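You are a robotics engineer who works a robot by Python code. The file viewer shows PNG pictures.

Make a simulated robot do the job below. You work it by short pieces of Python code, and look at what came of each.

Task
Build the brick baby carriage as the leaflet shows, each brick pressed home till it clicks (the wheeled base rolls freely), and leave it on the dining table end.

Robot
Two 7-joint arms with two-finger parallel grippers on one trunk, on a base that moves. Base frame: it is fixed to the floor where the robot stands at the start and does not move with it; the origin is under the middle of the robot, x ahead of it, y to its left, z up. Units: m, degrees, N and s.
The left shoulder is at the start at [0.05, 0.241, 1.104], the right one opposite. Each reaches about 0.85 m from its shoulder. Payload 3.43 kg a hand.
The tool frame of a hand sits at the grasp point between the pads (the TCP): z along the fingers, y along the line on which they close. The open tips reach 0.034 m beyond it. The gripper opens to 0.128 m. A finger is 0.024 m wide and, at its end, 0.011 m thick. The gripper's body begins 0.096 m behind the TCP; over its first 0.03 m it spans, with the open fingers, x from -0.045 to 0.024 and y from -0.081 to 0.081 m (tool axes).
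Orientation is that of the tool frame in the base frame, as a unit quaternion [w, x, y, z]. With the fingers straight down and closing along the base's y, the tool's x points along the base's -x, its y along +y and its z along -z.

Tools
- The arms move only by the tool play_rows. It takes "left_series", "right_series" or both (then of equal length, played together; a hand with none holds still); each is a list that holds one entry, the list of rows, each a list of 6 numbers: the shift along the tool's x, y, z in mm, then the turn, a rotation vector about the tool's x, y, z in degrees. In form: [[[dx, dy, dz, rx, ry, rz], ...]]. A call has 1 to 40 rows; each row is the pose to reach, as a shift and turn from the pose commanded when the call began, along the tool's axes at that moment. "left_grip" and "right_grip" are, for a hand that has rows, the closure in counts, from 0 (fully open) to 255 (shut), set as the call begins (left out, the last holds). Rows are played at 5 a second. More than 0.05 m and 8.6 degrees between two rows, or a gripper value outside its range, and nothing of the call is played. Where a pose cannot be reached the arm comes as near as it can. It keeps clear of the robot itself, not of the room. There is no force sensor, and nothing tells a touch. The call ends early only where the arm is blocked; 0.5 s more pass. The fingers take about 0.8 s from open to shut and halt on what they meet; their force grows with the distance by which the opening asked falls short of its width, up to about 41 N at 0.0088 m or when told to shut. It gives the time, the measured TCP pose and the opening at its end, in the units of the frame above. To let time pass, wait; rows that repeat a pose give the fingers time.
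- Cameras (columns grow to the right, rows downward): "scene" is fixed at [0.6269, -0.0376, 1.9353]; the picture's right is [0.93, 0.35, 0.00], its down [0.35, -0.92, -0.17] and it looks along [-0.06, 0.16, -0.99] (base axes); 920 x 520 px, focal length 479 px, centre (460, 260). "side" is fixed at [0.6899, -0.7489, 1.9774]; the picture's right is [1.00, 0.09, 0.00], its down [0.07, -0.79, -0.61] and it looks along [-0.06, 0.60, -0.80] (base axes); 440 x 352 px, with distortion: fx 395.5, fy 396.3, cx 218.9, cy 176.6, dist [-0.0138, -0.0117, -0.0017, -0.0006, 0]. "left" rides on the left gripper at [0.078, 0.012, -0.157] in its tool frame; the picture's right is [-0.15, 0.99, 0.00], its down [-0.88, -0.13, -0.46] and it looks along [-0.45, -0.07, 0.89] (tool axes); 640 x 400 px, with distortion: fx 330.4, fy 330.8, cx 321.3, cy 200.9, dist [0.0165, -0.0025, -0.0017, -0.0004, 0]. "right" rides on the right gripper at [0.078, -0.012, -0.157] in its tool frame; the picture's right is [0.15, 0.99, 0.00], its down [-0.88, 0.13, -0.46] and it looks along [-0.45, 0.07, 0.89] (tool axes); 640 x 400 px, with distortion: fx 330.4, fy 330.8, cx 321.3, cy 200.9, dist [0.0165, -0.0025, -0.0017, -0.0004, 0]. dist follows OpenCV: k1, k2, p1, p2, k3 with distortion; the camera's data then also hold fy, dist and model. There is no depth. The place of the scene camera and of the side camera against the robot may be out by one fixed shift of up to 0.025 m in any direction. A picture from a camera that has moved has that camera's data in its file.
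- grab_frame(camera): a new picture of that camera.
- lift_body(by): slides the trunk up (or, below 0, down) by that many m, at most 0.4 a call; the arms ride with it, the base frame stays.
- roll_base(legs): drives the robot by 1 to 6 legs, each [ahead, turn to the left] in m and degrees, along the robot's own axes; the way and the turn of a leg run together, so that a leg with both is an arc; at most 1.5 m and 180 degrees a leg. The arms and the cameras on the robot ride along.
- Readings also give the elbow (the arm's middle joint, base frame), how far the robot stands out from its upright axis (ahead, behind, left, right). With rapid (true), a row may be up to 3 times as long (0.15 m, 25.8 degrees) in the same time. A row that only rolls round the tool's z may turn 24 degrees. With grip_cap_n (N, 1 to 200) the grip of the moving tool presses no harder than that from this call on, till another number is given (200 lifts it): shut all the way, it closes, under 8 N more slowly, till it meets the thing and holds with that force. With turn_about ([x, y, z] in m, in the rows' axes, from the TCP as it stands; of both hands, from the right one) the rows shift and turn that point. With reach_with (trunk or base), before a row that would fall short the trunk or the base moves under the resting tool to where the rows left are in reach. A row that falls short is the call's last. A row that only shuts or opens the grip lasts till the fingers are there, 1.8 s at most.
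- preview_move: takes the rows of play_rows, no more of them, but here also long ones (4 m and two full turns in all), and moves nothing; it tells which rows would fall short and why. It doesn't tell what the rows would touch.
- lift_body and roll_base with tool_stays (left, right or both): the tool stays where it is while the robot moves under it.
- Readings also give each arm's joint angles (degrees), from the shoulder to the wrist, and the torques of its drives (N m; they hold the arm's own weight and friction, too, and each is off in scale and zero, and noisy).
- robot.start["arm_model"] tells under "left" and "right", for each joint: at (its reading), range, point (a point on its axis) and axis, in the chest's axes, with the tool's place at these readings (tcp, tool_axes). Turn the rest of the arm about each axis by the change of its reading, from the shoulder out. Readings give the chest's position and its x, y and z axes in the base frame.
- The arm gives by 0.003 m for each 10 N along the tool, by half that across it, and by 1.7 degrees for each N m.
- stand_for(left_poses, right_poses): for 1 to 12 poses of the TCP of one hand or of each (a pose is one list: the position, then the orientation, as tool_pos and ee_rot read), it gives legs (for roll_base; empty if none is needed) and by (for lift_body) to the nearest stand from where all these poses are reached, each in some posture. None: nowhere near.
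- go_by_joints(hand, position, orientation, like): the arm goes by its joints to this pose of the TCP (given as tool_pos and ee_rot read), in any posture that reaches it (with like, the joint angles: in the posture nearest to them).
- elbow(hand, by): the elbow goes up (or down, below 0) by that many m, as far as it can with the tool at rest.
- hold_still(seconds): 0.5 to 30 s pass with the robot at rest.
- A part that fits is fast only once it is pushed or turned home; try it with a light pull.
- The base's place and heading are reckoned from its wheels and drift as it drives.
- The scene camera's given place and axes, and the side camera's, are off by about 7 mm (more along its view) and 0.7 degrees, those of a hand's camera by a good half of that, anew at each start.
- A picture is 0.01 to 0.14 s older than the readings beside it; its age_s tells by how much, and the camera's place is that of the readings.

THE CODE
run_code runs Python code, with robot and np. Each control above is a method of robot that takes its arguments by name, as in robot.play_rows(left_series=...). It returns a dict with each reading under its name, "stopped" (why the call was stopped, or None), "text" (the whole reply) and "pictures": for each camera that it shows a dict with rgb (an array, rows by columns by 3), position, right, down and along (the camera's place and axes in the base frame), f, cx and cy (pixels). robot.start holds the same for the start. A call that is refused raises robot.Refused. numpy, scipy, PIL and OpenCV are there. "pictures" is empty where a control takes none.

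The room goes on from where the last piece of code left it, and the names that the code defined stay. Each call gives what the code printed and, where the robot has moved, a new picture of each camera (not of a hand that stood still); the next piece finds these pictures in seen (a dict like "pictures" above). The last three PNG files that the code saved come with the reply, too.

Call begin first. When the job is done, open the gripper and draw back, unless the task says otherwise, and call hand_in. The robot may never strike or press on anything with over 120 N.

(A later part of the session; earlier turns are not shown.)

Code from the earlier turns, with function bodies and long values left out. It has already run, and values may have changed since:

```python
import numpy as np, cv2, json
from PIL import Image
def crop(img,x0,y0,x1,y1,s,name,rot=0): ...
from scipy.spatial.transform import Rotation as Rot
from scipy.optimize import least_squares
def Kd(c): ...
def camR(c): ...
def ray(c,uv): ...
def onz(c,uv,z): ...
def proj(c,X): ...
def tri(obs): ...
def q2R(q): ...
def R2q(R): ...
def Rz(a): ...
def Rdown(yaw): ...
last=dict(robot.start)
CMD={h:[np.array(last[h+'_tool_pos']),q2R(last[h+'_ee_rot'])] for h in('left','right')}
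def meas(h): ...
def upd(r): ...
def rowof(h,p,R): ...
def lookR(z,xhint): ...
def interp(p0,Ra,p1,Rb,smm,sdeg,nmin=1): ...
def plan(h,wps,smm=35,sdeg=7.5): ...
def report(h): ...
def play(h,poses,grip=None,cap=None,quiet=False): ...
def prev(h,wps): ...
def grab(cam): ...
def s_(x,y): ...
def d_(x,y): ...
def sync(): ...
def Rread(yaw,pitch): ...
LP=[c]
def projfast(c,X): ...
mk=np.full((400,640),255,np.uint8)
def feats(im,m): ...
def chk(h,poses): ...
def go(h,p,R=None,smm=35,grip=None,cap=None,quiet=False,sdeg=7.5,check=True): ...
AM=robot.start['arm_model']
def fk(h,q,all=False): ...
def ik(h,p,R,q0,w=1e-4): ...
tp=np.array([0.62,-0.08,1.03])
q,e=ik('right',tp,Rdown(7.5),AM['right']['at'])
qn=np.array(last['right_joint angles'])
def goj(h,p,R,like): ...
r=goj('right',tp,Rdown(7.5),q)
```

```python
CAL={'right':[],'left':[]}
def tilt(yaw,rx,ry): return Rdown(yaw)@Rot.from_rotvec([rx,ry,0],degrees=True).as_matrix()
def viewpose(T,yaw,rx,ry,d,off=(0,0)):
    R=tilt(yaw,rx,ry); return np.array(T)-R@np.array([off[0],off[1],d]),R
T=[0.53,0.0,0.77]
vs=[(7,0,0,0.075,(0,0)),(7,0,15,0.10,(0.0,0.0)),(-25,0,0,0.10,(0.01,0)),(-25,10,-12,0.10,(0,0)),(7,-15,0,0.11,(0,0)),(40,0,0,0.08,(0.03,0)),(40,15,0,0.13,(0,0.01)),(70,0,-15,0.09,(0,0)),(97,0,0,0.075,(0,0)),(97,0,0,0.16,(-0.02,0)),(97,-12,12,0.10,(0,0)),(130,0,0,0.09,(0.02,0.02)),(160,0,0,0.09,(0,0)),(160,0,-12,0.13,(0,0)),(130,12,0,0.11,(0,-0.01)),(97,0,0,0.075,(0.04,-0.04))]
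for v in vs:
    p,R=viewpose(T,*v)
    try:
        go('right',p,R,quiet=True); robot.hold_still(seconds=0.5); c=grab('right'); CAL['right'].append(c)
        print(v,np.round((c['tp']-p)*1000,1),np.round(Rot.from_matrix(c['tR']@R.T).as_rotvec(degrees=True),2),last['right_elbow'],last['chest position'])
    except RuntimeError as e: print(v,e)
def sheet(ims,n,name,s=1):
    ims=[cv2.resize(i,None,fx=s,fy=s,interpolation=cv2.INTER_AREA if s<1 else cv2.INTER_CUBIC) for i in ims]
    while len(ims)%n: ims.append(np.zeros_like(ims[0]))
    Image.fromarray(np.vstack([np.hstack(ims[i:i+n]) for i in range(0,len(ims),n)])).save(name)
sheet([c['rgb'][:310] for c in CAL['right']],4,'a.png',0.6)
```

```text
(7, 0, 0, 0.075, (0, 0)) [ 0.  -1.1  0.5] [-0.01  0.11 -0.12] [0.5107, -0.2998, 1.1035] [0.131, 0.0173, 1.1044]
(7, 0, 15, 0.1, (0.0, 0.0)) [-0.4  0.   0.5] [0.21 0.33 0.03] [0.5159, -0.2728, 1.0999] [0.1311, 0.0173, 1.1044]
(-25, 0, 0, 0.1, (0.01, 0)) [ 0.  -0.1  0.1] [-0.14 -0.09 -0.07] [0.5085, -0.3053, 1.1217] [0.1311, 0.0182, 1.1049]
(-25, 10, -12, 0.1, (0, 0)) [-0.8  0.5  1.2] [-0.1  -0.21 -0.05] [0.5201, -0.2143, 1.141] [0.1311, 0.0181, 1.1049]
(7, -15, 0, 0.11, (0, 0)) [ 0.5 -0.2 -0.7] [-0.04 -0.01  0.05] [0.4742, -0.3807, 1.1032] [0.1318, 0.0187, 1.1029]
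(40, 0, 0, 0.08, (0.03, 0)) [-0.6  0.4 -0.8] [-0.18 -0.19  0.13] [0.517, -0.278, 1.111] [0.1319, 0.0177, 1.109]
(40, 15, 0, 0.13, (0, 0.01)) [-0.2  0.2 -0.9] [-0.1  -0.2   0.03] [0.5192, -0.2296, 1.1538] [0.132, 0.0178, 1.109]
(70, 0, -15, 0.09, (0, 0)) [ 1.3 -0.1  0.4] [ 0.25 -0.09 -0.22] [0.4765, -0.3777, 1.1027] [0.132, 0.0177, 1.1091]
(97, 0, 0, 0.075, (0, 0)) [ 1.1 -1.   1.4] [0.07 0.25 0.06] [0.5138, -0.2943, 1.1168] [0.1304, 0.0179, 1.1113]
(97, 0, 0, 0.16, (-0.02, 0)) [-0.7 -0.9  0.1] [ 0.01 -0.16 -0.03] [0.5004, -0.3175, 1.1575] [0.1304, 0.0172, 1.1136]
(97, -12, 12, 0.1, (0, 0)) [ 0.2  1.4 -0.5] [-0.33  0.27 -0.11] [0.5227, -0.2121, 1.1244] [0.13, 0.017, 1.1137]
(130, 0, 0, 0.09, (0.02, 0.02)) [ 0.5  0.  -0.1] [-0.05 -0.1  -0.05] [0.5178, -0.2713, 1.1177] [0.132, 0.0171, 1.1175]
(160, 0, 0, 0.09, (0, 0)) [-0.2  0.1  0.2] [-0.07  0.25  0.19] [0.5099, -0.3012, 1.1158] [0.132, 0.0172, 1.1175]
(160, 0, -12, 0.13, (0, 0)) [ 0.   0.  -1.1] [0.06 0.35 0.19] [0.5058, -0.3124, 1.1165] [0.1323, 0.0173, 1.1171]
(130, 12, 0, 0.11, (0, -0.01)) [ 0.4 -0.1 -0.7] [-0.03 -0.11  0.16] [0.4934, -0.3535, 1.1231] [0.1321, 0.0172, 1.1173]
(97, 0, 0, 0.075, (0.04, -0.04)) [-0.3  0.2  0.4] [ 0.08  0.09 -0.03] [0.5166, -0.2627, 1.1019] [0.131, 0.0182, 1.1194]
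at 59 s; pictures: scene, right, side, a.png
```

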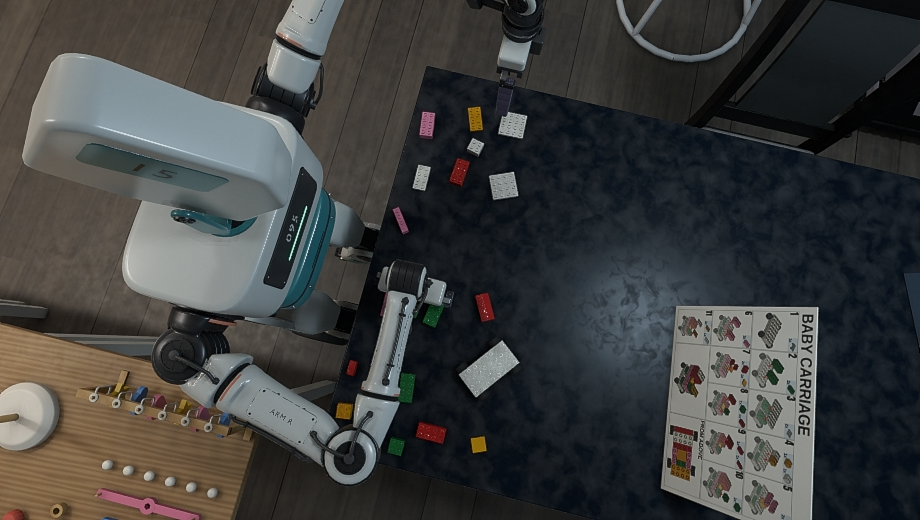

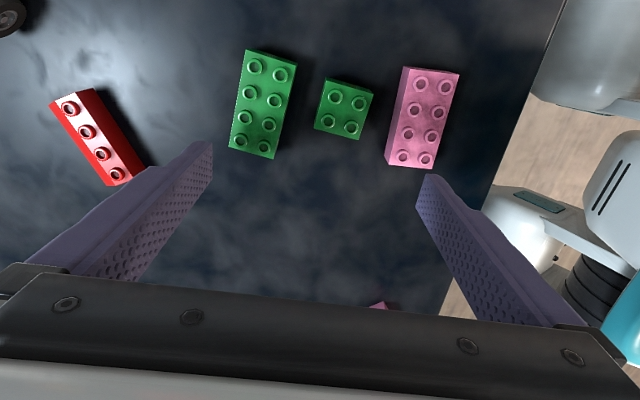

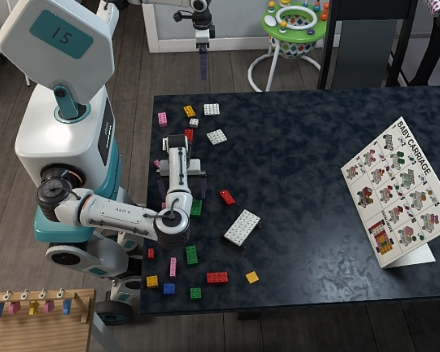

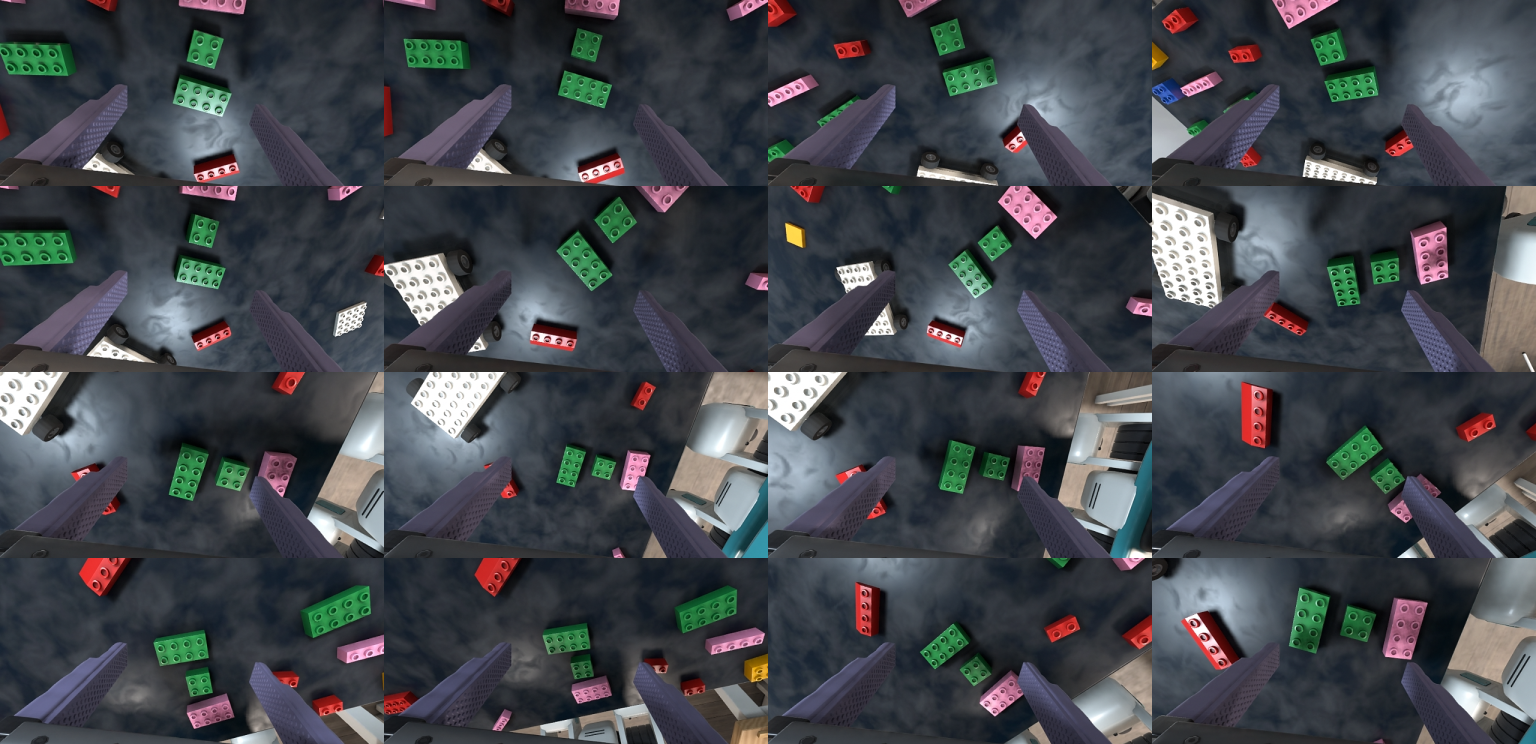

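```python
c=CAL['right'][-1]
crop(c['rgb'],210,35,480,185,6,'a.png')
c=CAL['right'][8]
crop(c['rgb'],0,0,160,130,7,'b.png')
```

```text
at 59 s; pictures: a.png, b.png
```

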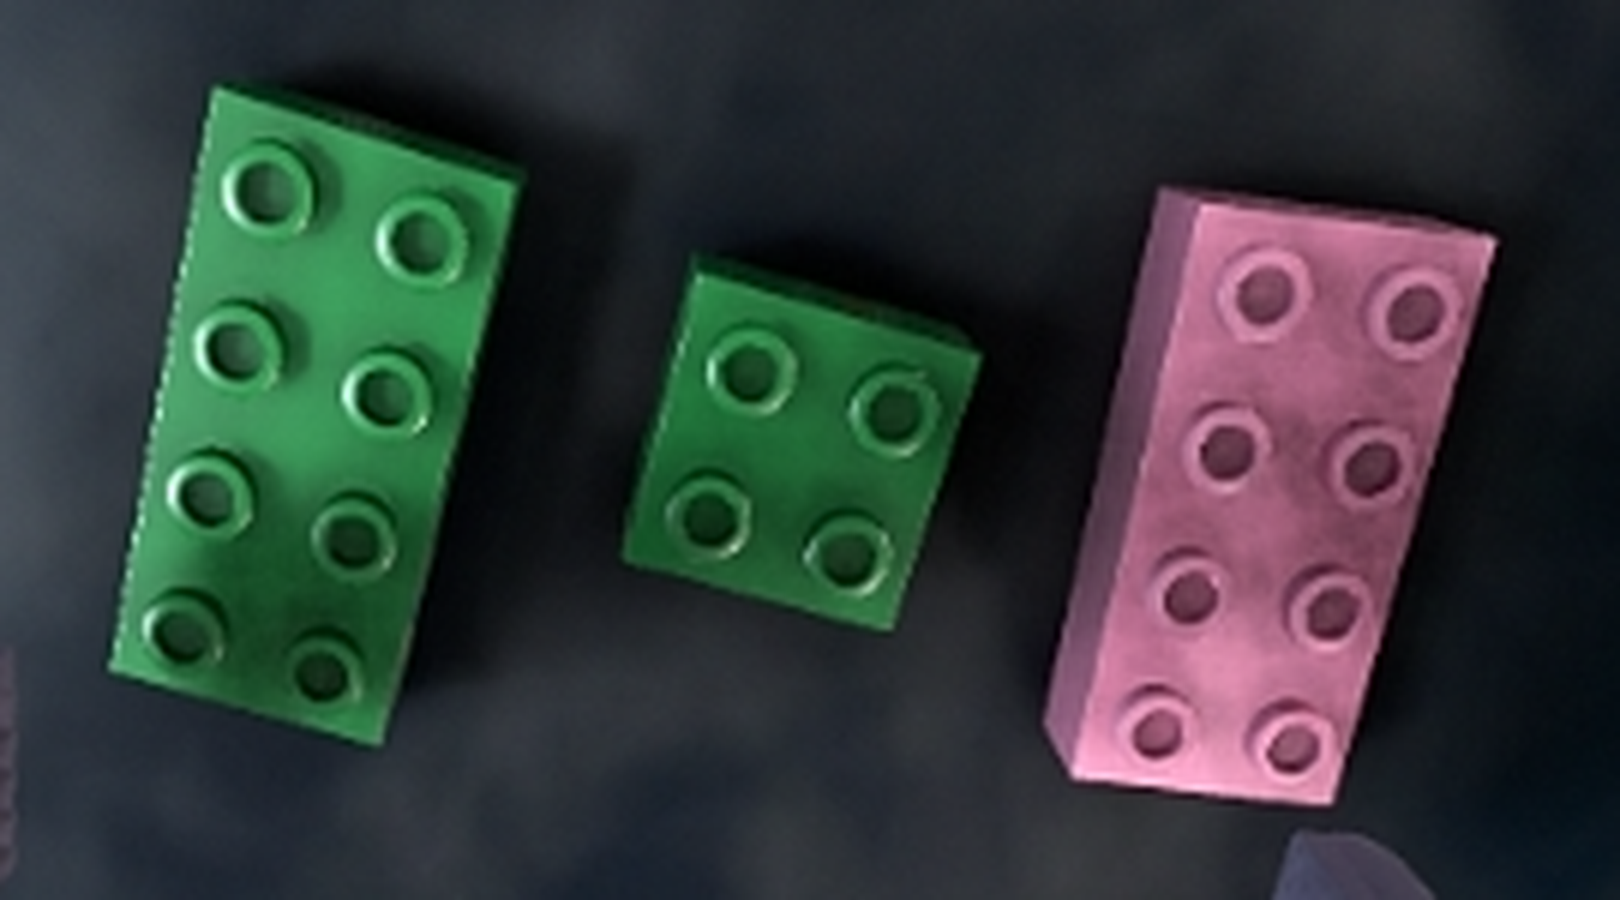

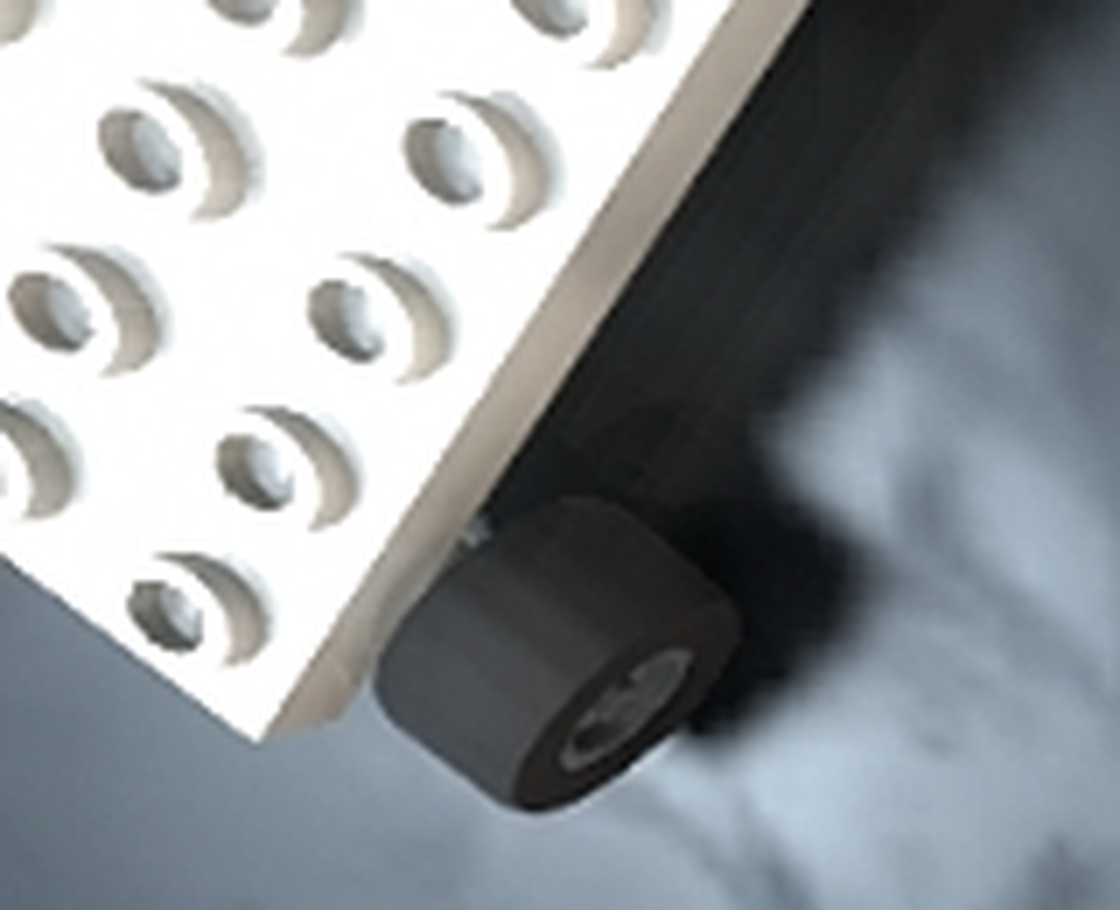

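```python
from scipy import ndimage as ndi
PIT=0.016
HE={}
for h in('left','right'):
    c=grab(h); HE[h]=[c['tR'].T@camR(c),c['tR'].T@(c['position']-c['tp'])]; print(h,HE[h])
HE0={h:[a.copy() for a in HE[h]] for h in HE}
def campose(c):
    if 'hand' not in c: return camR(c),np.array(c['position'])
    Rh,th=HE[c['hand']]; return c['tR']@Rh,c['tp']+c['tR']@th
def pc2uv(c,Xc):
    K,d=Kd(c)
    x=Xc[...,0]/Xc[...,2];y=Xc[...,1]/Xc[...,2];r2=x*x+y*y
    f=1+d[0]*r2+d[1]*r2*r2
    xd=x*f+2*d[2]*x*y+d[3]*(r2+2*x*x);yd=y*f+d[2]*(r2+2*y*y)+2*d[3]*x*y
    return np.stack([K[0,0]*xd+K[0,2],K[1,1]*yd+K[1,2]],-1)
def pj(c,X):
    R,t=campose(c); return pc2uv(c,(np.array(X)-t)@R)
def bp(c,uv,z):
    K,d=Kd(c);R,t=campose(c)
    p=cv2.undistortPoints(np.array(uv,float).reshape(-1,1,2),K,d).reshape(-1,2)
    v=np.c_[p,np.ones(len(p))]@R.T
    X=t+v*((z-t[2])/v[:,2])[:,None]
    return X if np.ndim(uv)>1 else X[0]
def rectify(c,p,R,hx,hy,res=0.00025,img=None):
    nx,ny=int(round(hx/res)),int(round(hy/res))
    a,b=np.meshgrid(np.arange(-nx,nx+1)*res,np.arange(-ny,ny+1)*res)
    uv=pj(c,p+a[...,None]*R[:,0]+b[...,None]*R[:,1]).astype(np.float32)
    return cv2.remap(c['rgb'] if img is None else img,uv[...,0],uv[...,1],cv2.INTER_CUBIC,borderMode=cv2.BORDER_REPLICATE),nx,ny
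def ringmap(g,res,r=0.003,sw=0.00035):
    g=cv2.GaussianBlur(np.log(np.maximum(g,0)+25).astype(np.float32),(0,0),0.0002/res)
    gx=cv2.Sobel(g,cv2.CV_32F,1,0)/8/(res*1000);gy=cv2.Sobel(g,cv2.CV_32F,0,1)/8/(res*1000)
    m=np.sqrt(gx*gx+gy*gy)+0.12;gx/=m;gy/=m
    n=int((r+3*sw)/res)+1;a,b=np.meshgrid(np.arange(-n,n+1)*res,np.arange(-n,n+1)*res);rr=np.hypot(a,b)+1e-9
    k=np.exp(-0.5*((rr-r)/sw)**2);k/=k.sum()
    return cv2.filter2D(gx,-1,(k*a/rr).astype(np.float32))+cv2.filter2D(gy,-1,(k*b/rr).astype(np.float32))
def gray(c):
    if 'g' not in c: c['g']=c['rgb'].astype(np.float32)@np.float32([.35,.5,.15])
    return c['g']
ims=[]
for k in (0,8,15):
    c=CAL['right'][k]
    im,nx,ny=rectify(c,np.array([0.49,-0.01,0.771]),np.eye(3),0.1,0.05)
    g,_,_=rectify(c,np.array([0.49,-0.01,0.771]),np.eye(3),0.1,0.05,img=gray(c))
    rm=ringmap(g,0.00025)
    ims+= [im[::-1],np.repeat((np.clip(rm[::-1]*1.5,0,1)*255).astype(np.uint8)[...,None],3,2)]
sheet(ims,2,'a.png',0.9)
```

```text
left [array([[-0.1444, -0.8806, -0.4513],
       [ 0.9895, -0.1285, -0.0657],
       [-0.0001, -0.456 ,  0.89  ]]), array([ 0.0779,  0.0104, -0.1554])]
right [array([[ 0.1482, -0.8801, -0.451 ],
       [ 0.989 ,  0.1324,  0.0667],
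       [ 0.001 , -0.4559,  0.89  ]]), array([ 0.0783, -0.0107, -0.1562])]
at 59 s; pictures: a.png
```

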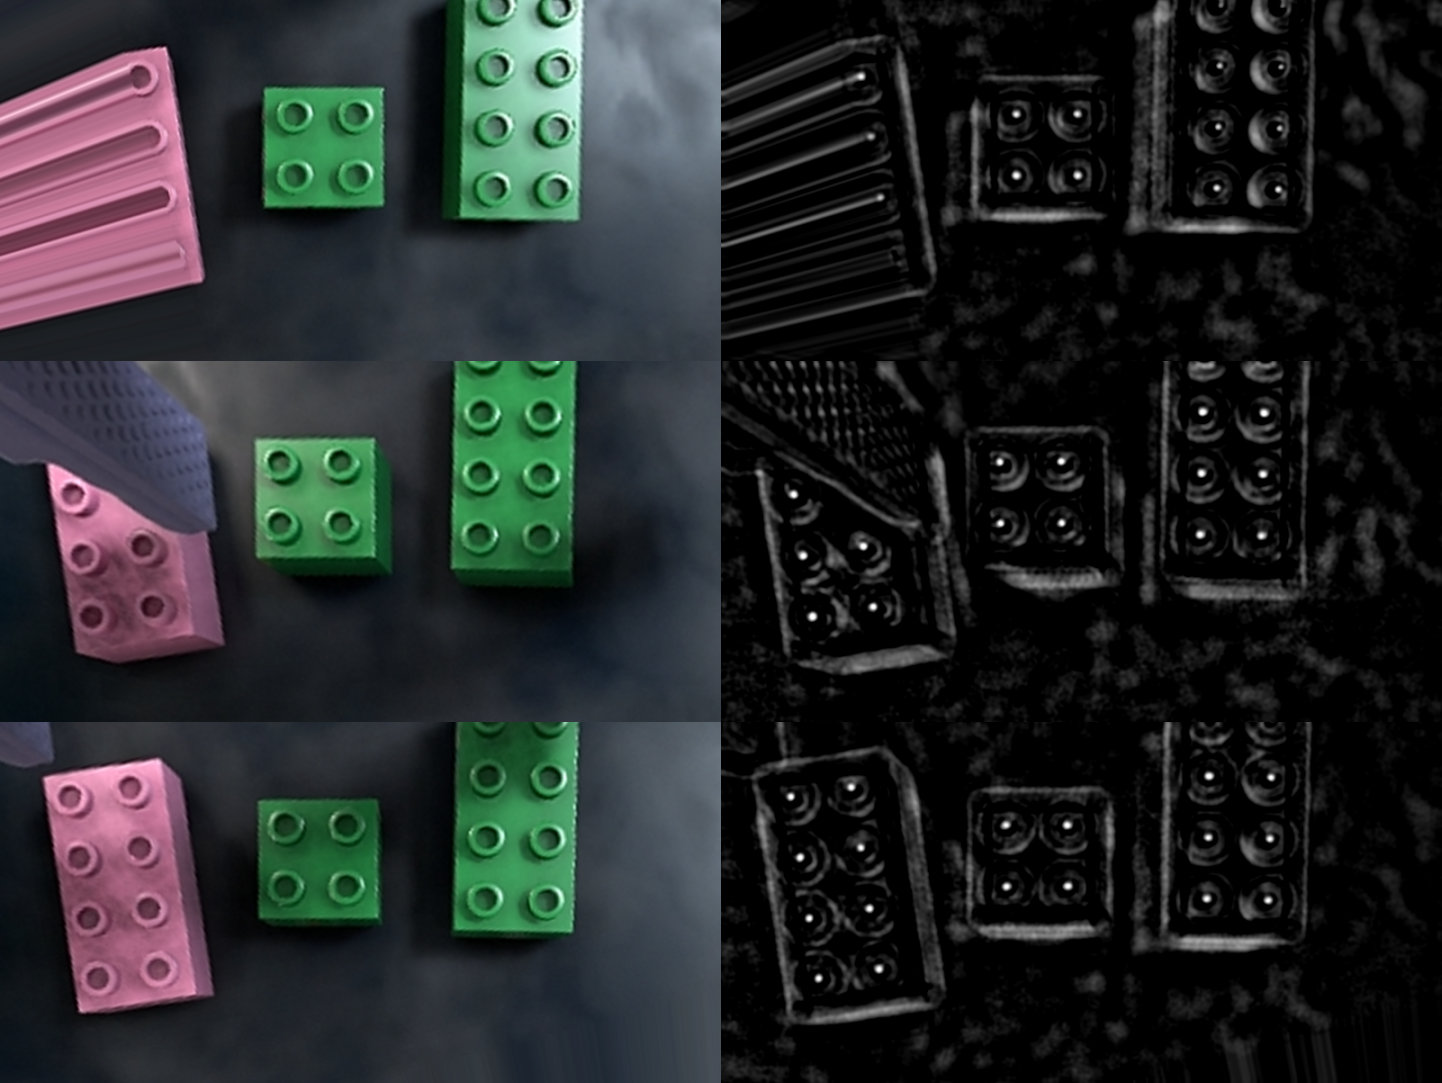

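```python
def grid(nx,ny,pit=None):
    pit=pit or PIT
    return np.array([[(i-(nx-1)/2)*pit,(j-(ny-1)/2)*pit,0] for i in range(nx) for j in range(ny)])
def subpk(m,y,x):
    if y<1 or x<1 or y>=m.shape[0]-1 or x>=m.shape[1]-1: return float(x),float(y)
    dx=0.5*(m[y,x-1]-m[y,x+1])/(m[y,x-1]-2*m[y,x]+m[y,x+1]-1e-9);dy=0.5*(m[y-1,x]-m[y+1,x])/(m[y-1,x]-2*m[y,x]+m[y+1,x]-1e-9)
    return x+np.clip(dx,-1,1),y+np.clip(dy,-1,1)
def findstuds(c,p,R,G,search=0.006,yaws=(0,),thr=0.4,res=0.00025,loc=0.0013,r=0.003):
    """G: studs in the frame (p,R), all z=0. returns idx, uv, score, local xy"""
    hx=np.abs(G[:,0]).max()+search+0.014;hy=np.abs(G[:,1]).max()+search+0.014
    if max(np.abs(yaws))>3: hx=hy=max(hx,hy)+0.004
    g,nx,ny=rectify(c,p,R,hx,hy,res,gray(c));rm=ringmap(g,res,r)
    rb=cv2.GaussianBlur(cv2.dilate(np.maximum(rm,0)**3,np.ones((5,5))),(0,0),1.5)
    s=int(search/res);best=(-1,)
    for yw in yaws:
        Gy=G@Rz(yw).T;acc=np.zeros((2*s+1,2*s+1),np.float32)
        for a,b,_ in Gy:
            x=int(round(a/res))+nx;y=int(round(b/res))+ny;acc+=rb[y-s:y+s+1,x-s:x+s+1]
        y,x=np.unravel_index(acc.argmax(),acc.shape)
        if acc[y,x]>best[0]: best=(acc[y,x],Gy+np.array([(x-s)*res,(y-s)*res,0]))
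    out=[];l=int(loc/res)
    for k,(a,b,_) in enumerate(best[1]):
        x=int(round(a/res))+nx;y=int(round(b/res))+ny
        w=rm[y-l:y+l+1,x-l:x+l+1];yy,xx=np.unravel_index(w.argmax(),w.shape)
        if w[yy,xx]<thr or yy in(0,2*l) or xx in(0,2*l): continue
        fx,fy=subpk(rm,y-l+yy,x-l+xx);L=np.array([(fx-nx)*res,(fy-ny)*res,0]);uv=pj(c,p+R@L)
        if 7<uv[0]<633 and 7<uv[1]<393: out.append((k,uv,float(w[yy,xx]),L))
    return out
c=CAL['right'][15]
def guess(c,uv1,uv2,z):
    a,b=bp(c,uv1,z),bp(c,uv2,z);d=b-a;return np.r_[((a+b)/2)[:2],np.degrees(np.arctan2(d[1],d[0]))]
ZS=0.783
def m_(x,y): return (210+x/6,35+y/6)
CB={'g1':(grid(4,2),guess(c,m_(345,215),m_(255,653),ZS)),'g22':(grid(2,2),guess(c,m_(822,390),m_(778,535),ZS)),'p':(grid(4,2),guess(c,m_(1340,303),m_(1224,740),ZS))}
print({k:v[1] for k,v in CB.items()})
OBS=[]
for vi,c in enumerate(CAL['right']):
    for k,(G,b) in CB.items():
        o=findstuds(c,np.r_[b[:2],ZS],Rz(b[2]),G,search=0.006,thr=0.42)
        if len(o)>=3: OBS+=[(vi,k,i,uv) for i,uv,s,L in o]
        if len(o)>=3: print(vi,k,len(o),np.round(np.mean([L-G[i] for i,uv,s,L in o],0)[:2]*1000,1),end=' | ')
    print()
```

```text
{'g1': array([ 0.5319,  0.013 , 88.948 ]), 'g22': array([ 0.479 ,  0.0003, 89.9767]), 'p': array([ 0.4257, -0.0065, 98.5798])}
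0 g1 6 [-1.7 -0.4] | 0 g22 4 [-1.6  0. ] | 
1 g1 8 [-0.8  0.8] | 1 g22 4 [-0.9  1.1] | 
2 g1 8 [-1.8  0.6] | 2 g22 4 [-1.5  0.6] | 
3 g1 8 [-2.4  0.6] | 3 g22 4 [-2.3  1. ] | 3 p 3 [-2.4  1.5] | 
4 g1 8 [-2.3 -0.7] | 4 g22 4 [-2.5 -0.6] | 
5 g1 8 [-1.  -0.6] | 5 g22 4 [-1.1 -0.5] | 
6 g1 8 [-0.5 -0.7] | 6 g22 4 [-0.6 -0.4] | 6 p 7 [-1.  -0.4] | 
7 g1 8 [ 0.9 -1.8] | 7 g22 4 [ 0.6 -1.4] | 7 p 8 [ 0.  -1.4] | 
8 g1 8 [-0.7 -1.2] | 8 g22 4 [-1.  -0.9] | 8 p 5 [-1.7 -0.7] | 
9 g1 8 [ 0.6 -1. ] | 9 g22 4 [ 0.4 -1. ] | 9 p 6 [-0.2 -1.4] | 
10 g1 8 [ 1.4 -0.6] | 10 g22 4 [ 1.3 -0.7] | 10 p 5 [ 0.8 -1.1] | 
11 g1 8 [0.6 0.1] | 11 g22 4 [0.3 0.1] | 11 p 4 [-0.2 -0.3] | 
12 g1 8 [0.8 2.6] | 12 g22 4 [0.7 2.9] | 12 p 8 [0.8 3.1] | 
13 g1 8 [1.  2.4] | 13 g22 4 [1.1 2.4] | 13 p 8 [1.3 2.2] | 
14 g1 8 [ 1.1 -0. ] | 14 g22 4 [0.9 0.1] | 14 p 8 [ 0.6 -0. ] | 
15 g1 8 [ 0.3 -0.5] | 15 g22 4 [ 0.3 -0.1] | 15 p 8 [-0.  -0.2] |
at 59 s; pictures: none, as the robot has not moved
```

```python
def rv(v): return cv2.Rodrigues(np.array(v,float))[0]
def bundle(h,views,OBS,CB,zs,src='tcp',sp=0.0005,sr=0.12,freepit=True,dz=None):
    keys=list(CB);nv=len(views);dz=dz or {}
    Rh0,th0=HE0[h]
    base=[]
    for c in views:
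        if src=='tcp': base.append((c['tR'],c['tp']))
        else:
            Rt=camR(c)@Rh0.T;base.append((Rt,c['position']-Rt@th0))
    by=[[o for o in OBS if o[0]==vi] for vi in range(nv)]
    def f(x):
        Rh=rv(x[:3]*0.01)@Rh0;th=th0+x[3:6]*1e-3;z=zs+x[6]*1e-3;sc=1+x[7]*0.01*freepit
        W={}
        for i,k in enumerate(keys):
            b=CB[k][1]+x[8+3*i:11+3*i]*[1e-3,1e-3,1];W[k]=(CB[k][0]*sc)@rv([0,0,np.radians(b[2])]).T+np.r_[b[:2],z+dz.get(k,0)]
        res=[];o0=8+3*len(keys)
        for vi,c in enumerate(views):
            if not by[vi]: continue
            d=x[o0+6*vi:o0+6*vi+6];Rt=rv(np.radians(d[3:]*sr))@base[vi][0];tt=base[vi][1]+d[:3]*sp
            X=np.array([W[k][i] for _,k,i,_ in by[vi]]);uv=np.array([o[3] for o in by[vi]])
            res.append(((pc2uv(c,(X-tt-Rt@th)@(Rt@Rh))-uv)/0.2).ravel())
        return np.concatenate(res+[x[o0:],x[:3]/1.0,x[3:6]/5,x[7:8]/3])
    s=least_squares(f,np.zeros(8+3*len(keys)+6*nv),loss='soft_l1',f_scale=2.0)
    x=s.x;sd=np.sqrt(np.diag(np.linalg.inv(s.jac.T@s.jac)));o0=8+3*len(keys)
    print(src,'cost',round(s.cost,1),'px rms',np.round(np.sqrt(np.mean(s.fun[:2*len(OBS)]**2))*0.2,3),'drot deg',np.degrees(x[:3]*0.01),'+-',np.degrees(sd[:3]*0.01),'dt',x[3:6],'+-',sd[3:6],'z',zs+x[6]*1e-3,sd[6],'pitch',PIT*(1+x[7]*0.01*freepit),sd[7])
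    D=x[o0:].reshape(-1,6);print('view rms mm',np.sqrt((D[:,:3]**2).mean(0))*sp*1000,'deg',np.sqrt((D[:,3:]**2).mean(0))*sr)
    return [rv(x[:3]*0.01)@Rh0,th0+x[3:6]*1e-3],zs+x[6]*1e-3,{k:CB[k][1]+x[8+3*i:11+3*i]*[1e-3,1e-3,1] for i,k in enumerate(keys)},D
for src in('tcp','cam'):
    out=bundle('right',CAL['right'],OBS,CB,ZS,src)
print([np.round(c['tR'].T@(c['position']-c['tp'])*1000,1) for c in CAL['right'][:6]])
```

```text
tcp cost 54.6 px rms 0.067 drot deg [-0.3288  0.1707 -0.0361] +- [0.0771 0.0799 0.2583] dt [-0.7715  0.0218  3.0493] +- [0.5121 0.5    1.5155] z 0.7830697913485437 0.8577583134629342 pitch 0.015894888772155866 0.49277333454488526
view rms mm [0.5903 0.5209 0.3368] deg [0.0362 0.0504 0.086 ]
cam cost 53.4 px rms 0.063 drot deg [-0.4075  0.0129 -0.6741] +- [0.0771 0.0792 0.2738] dt [ 1.3977 -0.3428  1.7218] +- [0.5234 0.5245 1.5294] z 0.7826536107081674 0.8531660941060095 pitch 0.016055103713949373 0.5078191657260697
view rms mm [0.4394 0.7272 0.4435] deg [0.0405 0.0414 0.0387]
[array([  76.3,  -13.7, -156.6]), array([  77.9,  -13.5, -156.6]), array([  77.2,  -12. , -158.5]), array([  76.9,  -11.7, -156.9]), array([  77.9,  -10.8, -156.9]), array([  77.5,  -12.8, -156.1])]
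at 59 s; pictures: none, as the robot has not moved
```

```python
allc=CAL['right']+LP
Rs=Rot.from_matrix([c['tR'].T@camR(c) for c in allc]);ts=np.array([c['tR'].T@(c['position']-c['tp']) for c in allc])
print(ts.mean(0),ts.std(0),Rs.mean().as_matrix(),(Rs*Rs.mean().inv()).as_rotvec(degrees=True).std(0))
HE0['right']=[Rs.mean().as_matrix(),ts.mean(0)]
HE0['left']=[np.diag([1,-1,1.])@HE0['right'][0]@np.diag([-1,1,1.]),HE0['right'][1]*[1,-1,1]]
print(HE0['left'])
for c,v in zip(CAL['right'],vs): c['cp'],c['cR']=viewpose(T,*v)
def blend(c,w):
    Rh0,th0=HE0[c['hand']];Rt=camR(c)@Rh0.T;tt=c['position']-Rt@th0
    ps=[c.get('tp0',c['tp']),tt,c['cp']];Rr=[c.get('tR0',c['tR']),Rt,c['cR']]
    return np.average(ps,0,w),Rot.from_matrix(Rr).mean(np.array(w,float)).as_matrix()
for w in([1,0,0],[0,1,0],[0,0,1],[1,1,0],[1,1,1],[1,1,2]):
    V=[]
    for c in CAL['right']:
        d=dict(c);d['tp'],d['tR']=blend(c,w);V.append(d)
    print(w);out=bundle('right',V,OBS,CB,ZS,'tcp',freepit=False)
```

```text
[ 0.0775 -0.0115 -0.1569] [0.0008 0.001  0.0008] [[ 0.1462 -0.8807 -0.4505]
 [ 0.9893  0.1302  0.0665]
 [ 0.0001 -0.4553  0.8903]] [0.1335 0.1236 0.1043]
[array([[-0.1462, -0.8807, -0.4505],
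       [ 0.9893, -0.1302, -0.0665],
       [-0.0001, -0.4553,  0.8903]]), array([ 0.0775,  0.0115, -0.1569])]
[1, 0, 0]
tcp cost 55.6 px rms 0.067 drot deg [-0.2832  0.1238 -0.1257] +- [0.0771 0.0799 0.2561] dt [0.4822 0.7234 2.0081] +- [0.3627 0.4967 0.8857] z 0.7831723987978485 0.8574959451935761 pitch 0.016 2.9999999999999996
view rms mm [0.5901 0.5138 0.3873] deg [0.037  0.051  0.0866]
[0, 1, 0]
tcp cost 53.7 px rms 0.063 drot deg [-0.4076  0.0147 -0.6724] +- [0.0772 0.079  0.2745] dt [ 1.138  -0.2952  2.5699] +- [0.3529 0.5211 0.8814] z 0.782616398390306 0.8532582557462145 pitch 0.016 2.9999999999999996
view rms mm [0.4531 0.7279 0.4416] deg [0.0403 0.0394 0.0385]
[0, 0, 1]
tcp cost 47.0 px rms 0.064 drot deg [-0.3482  0.0537 -0.0914] +- [0.0779 0.079  0.2623] dt [0.8123 0.358  2.0927] +- [0.3501 0.51   0.8121] z 0.7831574086881851 0.7856128219854474 pitch 0.016 2.9999999999999996
view rms mm [0.3839 0.3521 0.447 ] deg [0.0316 0.0403 0.1029]
[1, 1, 0]
tcp cost 39.9 px rms 0.064 drot deg [-0.3431  0.0664 -0.3826] +- [0.0767 0.079  0.2603] dt [0.8406 0.2468 2.2164] +- [0.3474 0.4994 0.8288] z 0.7829650344070396 0.7994662429050328 pitch 0.016 2.9999999999999996
view rms mm [0.3444 0.4077 0.318 ] deg [0.0325 0.0386 0.0453]
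[1, 1, 1]
tcp cost 34.7 px rms 0.063 drot deg [-0.3431  0.061  -0.2854] +- [0.0766 0.0784 0.2574] dt [0.8393 0.2874 2.1172] +- [0.3455 0.4964 0.8082] z 0.783079306556554 0.778968829341406 pitch 0.016 2.9999999999999996
view rms mm [0.2838 0.3068 0.2224] deg [0.0279 0.0312 0.0556]
[1, 1, 2]
tcp cost 35.0 px rms 0.063 drot deg [-0.344   0.0595 -0.2358] +- [0.0768 0.0784 0.2571] dt [0.832  0.3054 2.088 ] +- [0.3456 0.4975 0.8023] z 0.7831187837749956 0.7735538025321312 pitch 0.016 2.9999999999999996
view rms mm [0.2828 0.2827 0.2342] deg [0.027  0.0305 0.0652]
at 59 s; pictures: none, as the robot has not moved
```

```python
for c in CAL['right']:
    c['tp0'],c['tR0']=c['tp'],c['tR']; c['tp'],c['tR']=blend(c,[1,1,1])
HE['right'],ZS,cb,_=bundle('right',CAL['right'],OBS,CB,ZS,'tcp',sp=0.0003,sr=0.07,freepit=False)
HE['left']=[a.copy() for a in HE0['left']]
def grab(cam,w=(1,1,1)):
    r=robot.grab_frame(camera=cam); upd(r); c=r['pictures'][cam]
    if cam in('left','right'):
        c['tp0'],c['tR0']=meas(cam); c['hand']=cam; c['gap']=last[cam+'_finger_gap']
        c['cp'],c['cR']=CMD[cam][0].copy(),CMD[cam][1].copy(); c['tp']=c['tR']=None
        c['tp'],c['tR']=blend(c,list(w))
    return c
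go('right',[0.55,-0.2,0.93],Rdown(50))
T=[0.46,0.39,0.775]
vsL=[(7,0,0,0.10,(0,0)),(7,0,15,0.10,(0.0,0.0)),(40,0,0,0.10,(0.01,0)),(40,-10,-12,0.10,(0,0)),(7,15,0,0.11,(0,0)),(-25,0,0,0.08,(0.03,0)),(-25,-15,0,0.13,(0,0.01)),(-55,0,-15,0.09,(0,0)),(-83,0,0,0.075,(0,0)),(-83,0,0,0.16,(-0.02,0)),(-83,12,12,0.10,(0,0)),(-115,0,0,0.09,(0.02,0.02)),(-145,0,0,0.09,(0,0)),(-145,0,-12,0.13,(0,0)),(-115,-12,0,0.11,(0,-0.01)),(-83,0,0,0.075,(0.04,0.03))]
print(prev('left',[viewpose(T,*v) for v in vsL]))
```

```text
tcp cost 48.8 px rms 0.067 drot deg [-0.3485  0.0449 -0.3384] +- [0.0648 0.0633 0.1921] dt [0.8961 0.203  2.2468] +- [0.2762 0.3748 0.5395] z 0.7829948220416924 0.504333511545269 pitch 0.016 3.0
view rms mm [0.2697 0.3115 0.1743] deg [0.0214 0.0264 0.0428]
right pos [ 0.5489 -0.2013  0.9302] err mm [-1.1 -1.3  0.2] rot err [ 0.3  -0.11  0.16] gap 0.1281 J [95.6, 63.6, -87.3, 119.8, 96.1, -95.1, 13.8] t 61.2
every row is in reach
at 61 s; pictures: scene, right, side
```

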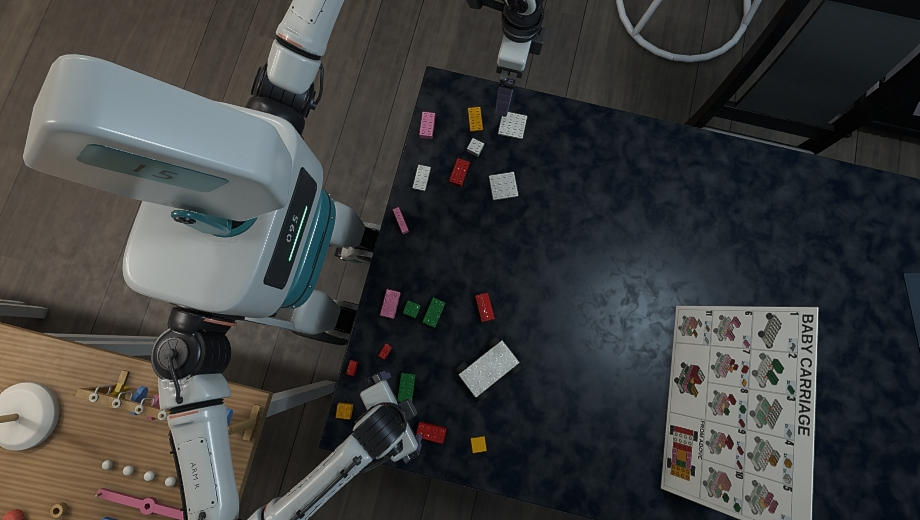

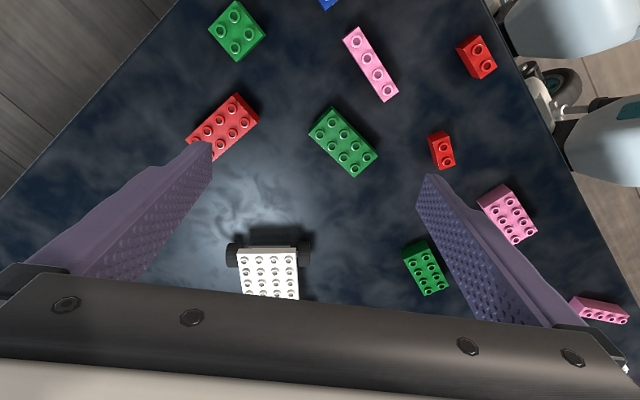

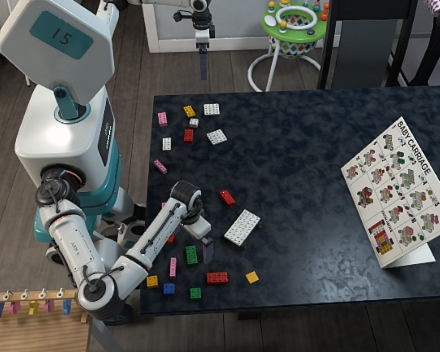

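```python
goj('left',[0.48,0.42,0.98],Rdown(7),last['left_joint angles'])
for v in vsL:
    p,R=viewpose(T,*v)
    try:
        go('left',p,R,quiet=True); robot.hold_still(seconds=0.5); c=grab('left'); CAL['left'].append(c)
        print(v,np.round((c['tp0']-p)*1000,1),last['left_elbow'],last['left_joint angles'])
    except RuntimeError as e: print(v,e)
sheet([c['rgb'][:310] for c in CAL['left']],4,'a.png',0.6)
```

```text
None
left pos [0.4799 0.4208 0.9797] err mm [-0.1  0.8 -0.3] rot err [ 0.36 -0.21  0.11] gap 0.1281 J [-30.8, 117.7, 36.2, 111.2, 112.3, -83.6, 35.2] t 62.4
(7, 0, 0, 0.1, (0, 0)) [ 0.7 -0.1 -0.3] [0.2286, 0.5466, 1.2237] [-41.0, 118.0, 30.0, 121.1, 101.0, -67.5, 45.3]
(7, 0, 15, 0.1, (0.0, 0.0)) [ 0.6 -0.3 -1. ] [0.2979, 0.5119, 1.2248] [-54.1, 130.5, 36.8, 100.7, 118.7, -76.1, 32.0]
(40, 0, 0, 0.1, (0.01, 0)) [ 1.2 -0.1  0. ] [0.2311, 0.5377, 1.2341] [-38.9, 120.7, 26.3, 118.8, 104.0, -64.7, 75.2]
(40, -10, -12, 0.1, (0, 0)) [-0.1 -0.4  0.1] [0.2913, 0.4894, 1.2729] [-43.4, 135.7, 30.2, 129.6, 91.1, -65.3, 102.7]
(7, 15, 0, 0.11, (0, 0)) [ 0.1 -0.7 -0.5] [0.1688, 0.5703, 1.1726] [-33.2, 102.7, 24.5, 113.4, 110.4, -70.1, 24.3]
(-25, 0, 0, 0.08, (0.03, 0)) [-0.1 -1.1  1.6] [0.2696, 0.526, 1.2353] [-47.7, 125.9, 31.4, 115.8, 103.6, -61.2, 13.2]
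(-25, -15, 0, 0.13, (0, 0.01)) [ 0.8 -0.1  0. ] [0.2649, 0.4995, 1.2801] [-36.2, 132.8, 30.4, 135.4, 92.2, -66.3, 39.1]
(-55, 0, -15, 0.09, (0, 0)) [-0.4  0.4 -1.7] [0.1319, 0.5731, 1.131] [-21.7, 93.3, 14.3, 122.4, 96.8, -68.9, -31.3]
(-83, 0, 0, 0.075, (0, 0)) [ 0.5  0.2 -0.3] [0.2439, 0.5352, 1.2358] [-41.4, 122.8, 23.6, 120.4, 101.8, -59.4, -45.2]
(-83, 0, 0, 0.16, (-0.02, 0)) [0.7 0.4 1.3] [0.1945, 0.5423, 1.2445] [-26.1, 117.9, 24.1, 118.6, 110.2, -74.2, -52.7]
(-83, 12, 12, 0.1, (0, 0)) [ 1.5 -0.8 -0.2] [0.3316, 0.4747, 1.2581] [-52.4, 141.4, 34.3, 106.7, 113.8, -73.4, -44.1]
(-115, 0, 0, 0.09, (0.02, 0.02)) [ 0.7 -0.1  1.1] [0.2099, 0.5511, 1.2193] [-38.7, 114.9, 27.0, 127.1, 97.3, -67.1, -73.2]
(-145, 0, 0, 0.09, (0, 0)) [ 0.7 -0.8 -0.1] [0.2345, 0.5424, 1.2173] [-44.1, 117.9, 31.2, 120.5, 99.7, -66.7, -106.9]
(-145, 0, -12, 0.13, (0, 0)) [1.1 0.4 0.8] [0.2535, 0.536, 1.226] [-47.7, 122.7, 36.4, 102.7, 119.1, -77.3, -123.6]
(-115, -12, 0, 0.11, (0, -0.01)) [-0.9  1.4  1.2] [0.148, 0.5737, 1.1565] [-28.6, 97.7, 24.6, 129.5, 90.0, -70.6, -79.1]
(-83, 0, 0, 0.075, (0.04, 0.03)) [-0.5  0.5  0. ] [0.2515, 0.5341, 1.2289] [-44.7, 122.3, 29.6, 128.9, 96.4, -61.2, -33.0]
at 90 s; pictures: scene, left, side, a.png
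```

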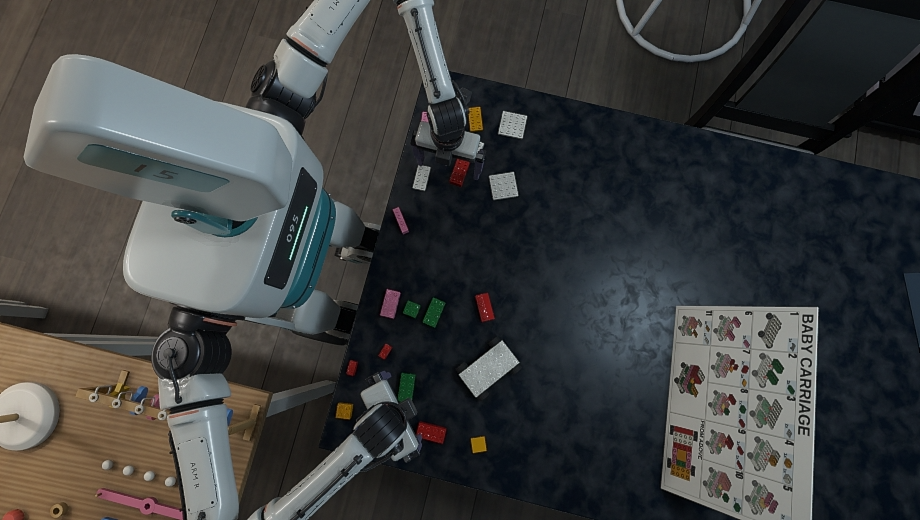

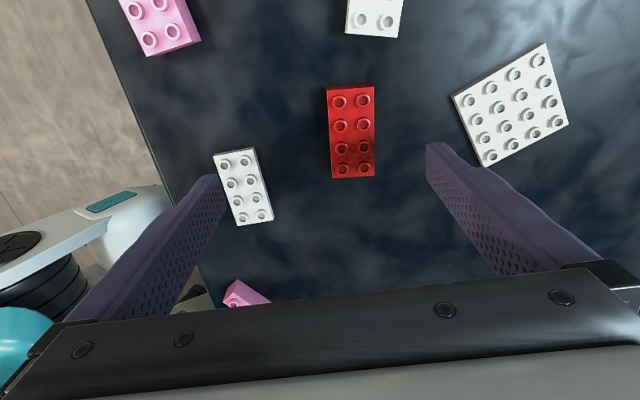

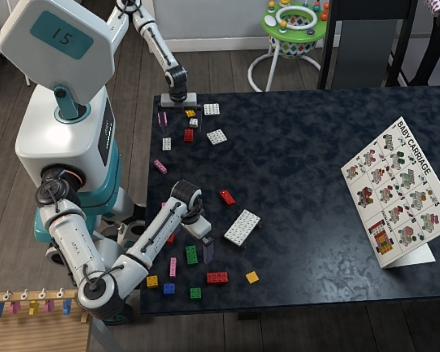

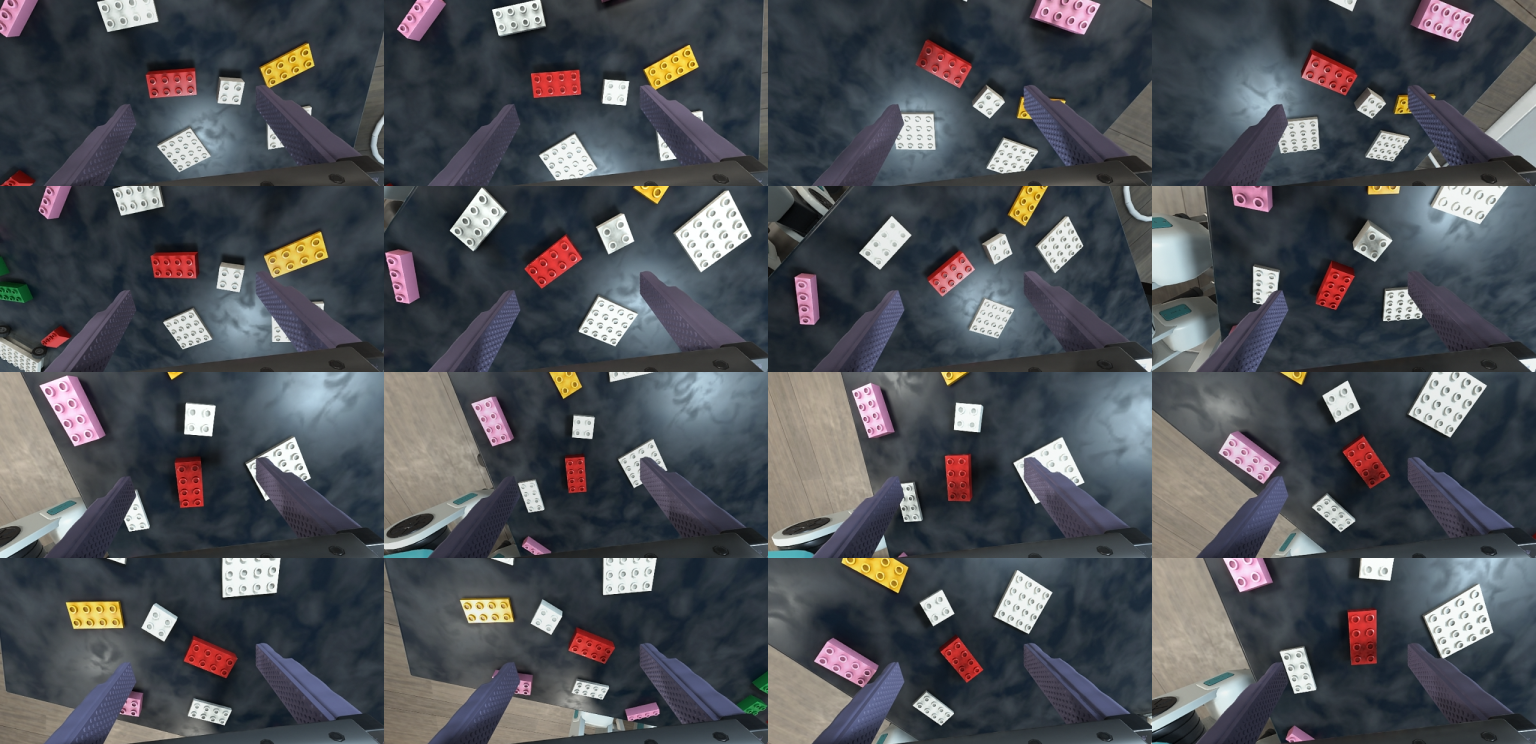

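```python
mkL=mk[:,::-1].copy(); mkL=cv2.erode(mkL,np.ones((11,11),np.uint8)); MK={'right':cv2.erode(mk,np.ones((5,5),np.uint8)),'left':mkL}
def mosaic(cs,x0,x1,y0,y1,z,res=0.0007,name='a.png',marks=None):
    ys=np.arange(y1,y0,-res);xs=np.arange(x1,x0,-res)
    Y,X=np.meshgrid(ys,xs);Pw=np.stack([X,Y,np.full_like(X,z)],-1)
    out=np.zeros(X.shape+(3,),np.uint8);best=np.full(X.shape,1e9)
    for c in cs:
        R,t=campose(c);Xc=(Pw-t)@R;uv=pc2uv(c,Xc).astype(np.float32)
        ok=(cv2.remap(MK[c['hand']],uv[...,0],uv[...,1],cv2.INTER_NEAREST)>0)&(Xc[...,2]>0.05)&(np.abs(Xc[...,0])<1.2*Xc[...,2])&(np.abs(Xc[...,1])<0.8*Xc[...,2])
        d=np.linalg.norm(Pw-t,axis=-1)+0.5*np.hypot(X-t[0],Y-t[1]);ok&=d<best
        out[ok]=cv2.remap(c['rgb'],uv[...,0],uv[...,1],cv2.INTER_LINEAR)[ok];best[ok]=d[ok]
    for x in np.arange(np.ceil(x0*10)/10,x1,0.1):
        r=int((x1-x)/res);out[r,::3]=(255,255,0);cv2.putText(out,'%.1f'%x,(2,r-3),0,0.5,(255,255,0),1)
    for y in np.arange(np.ceil(y0*10)/10,y1,0.1):
        r=int((y1-y)/res);out[::3,r]=(255,255,0);cv2.putText(out,'%.1f'%y,(r+2,14),0,0.5,(255,255,0),1)
    for k,p in (marks or {}).items(): cv2.putText(out,k,(int((y1-p[1])/res)-10,int((x1-p[0])/res)+4),0,0.5,(0,255,255),2)
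    Image.fromarray(out).save(name)
cs=CAL['left']+CAL['right']+[grab('right')]
mosaic(cs,0.28,0.80,-0.40,0.64,0.777)
```

```text
at 90 s; pictures: a.png
```

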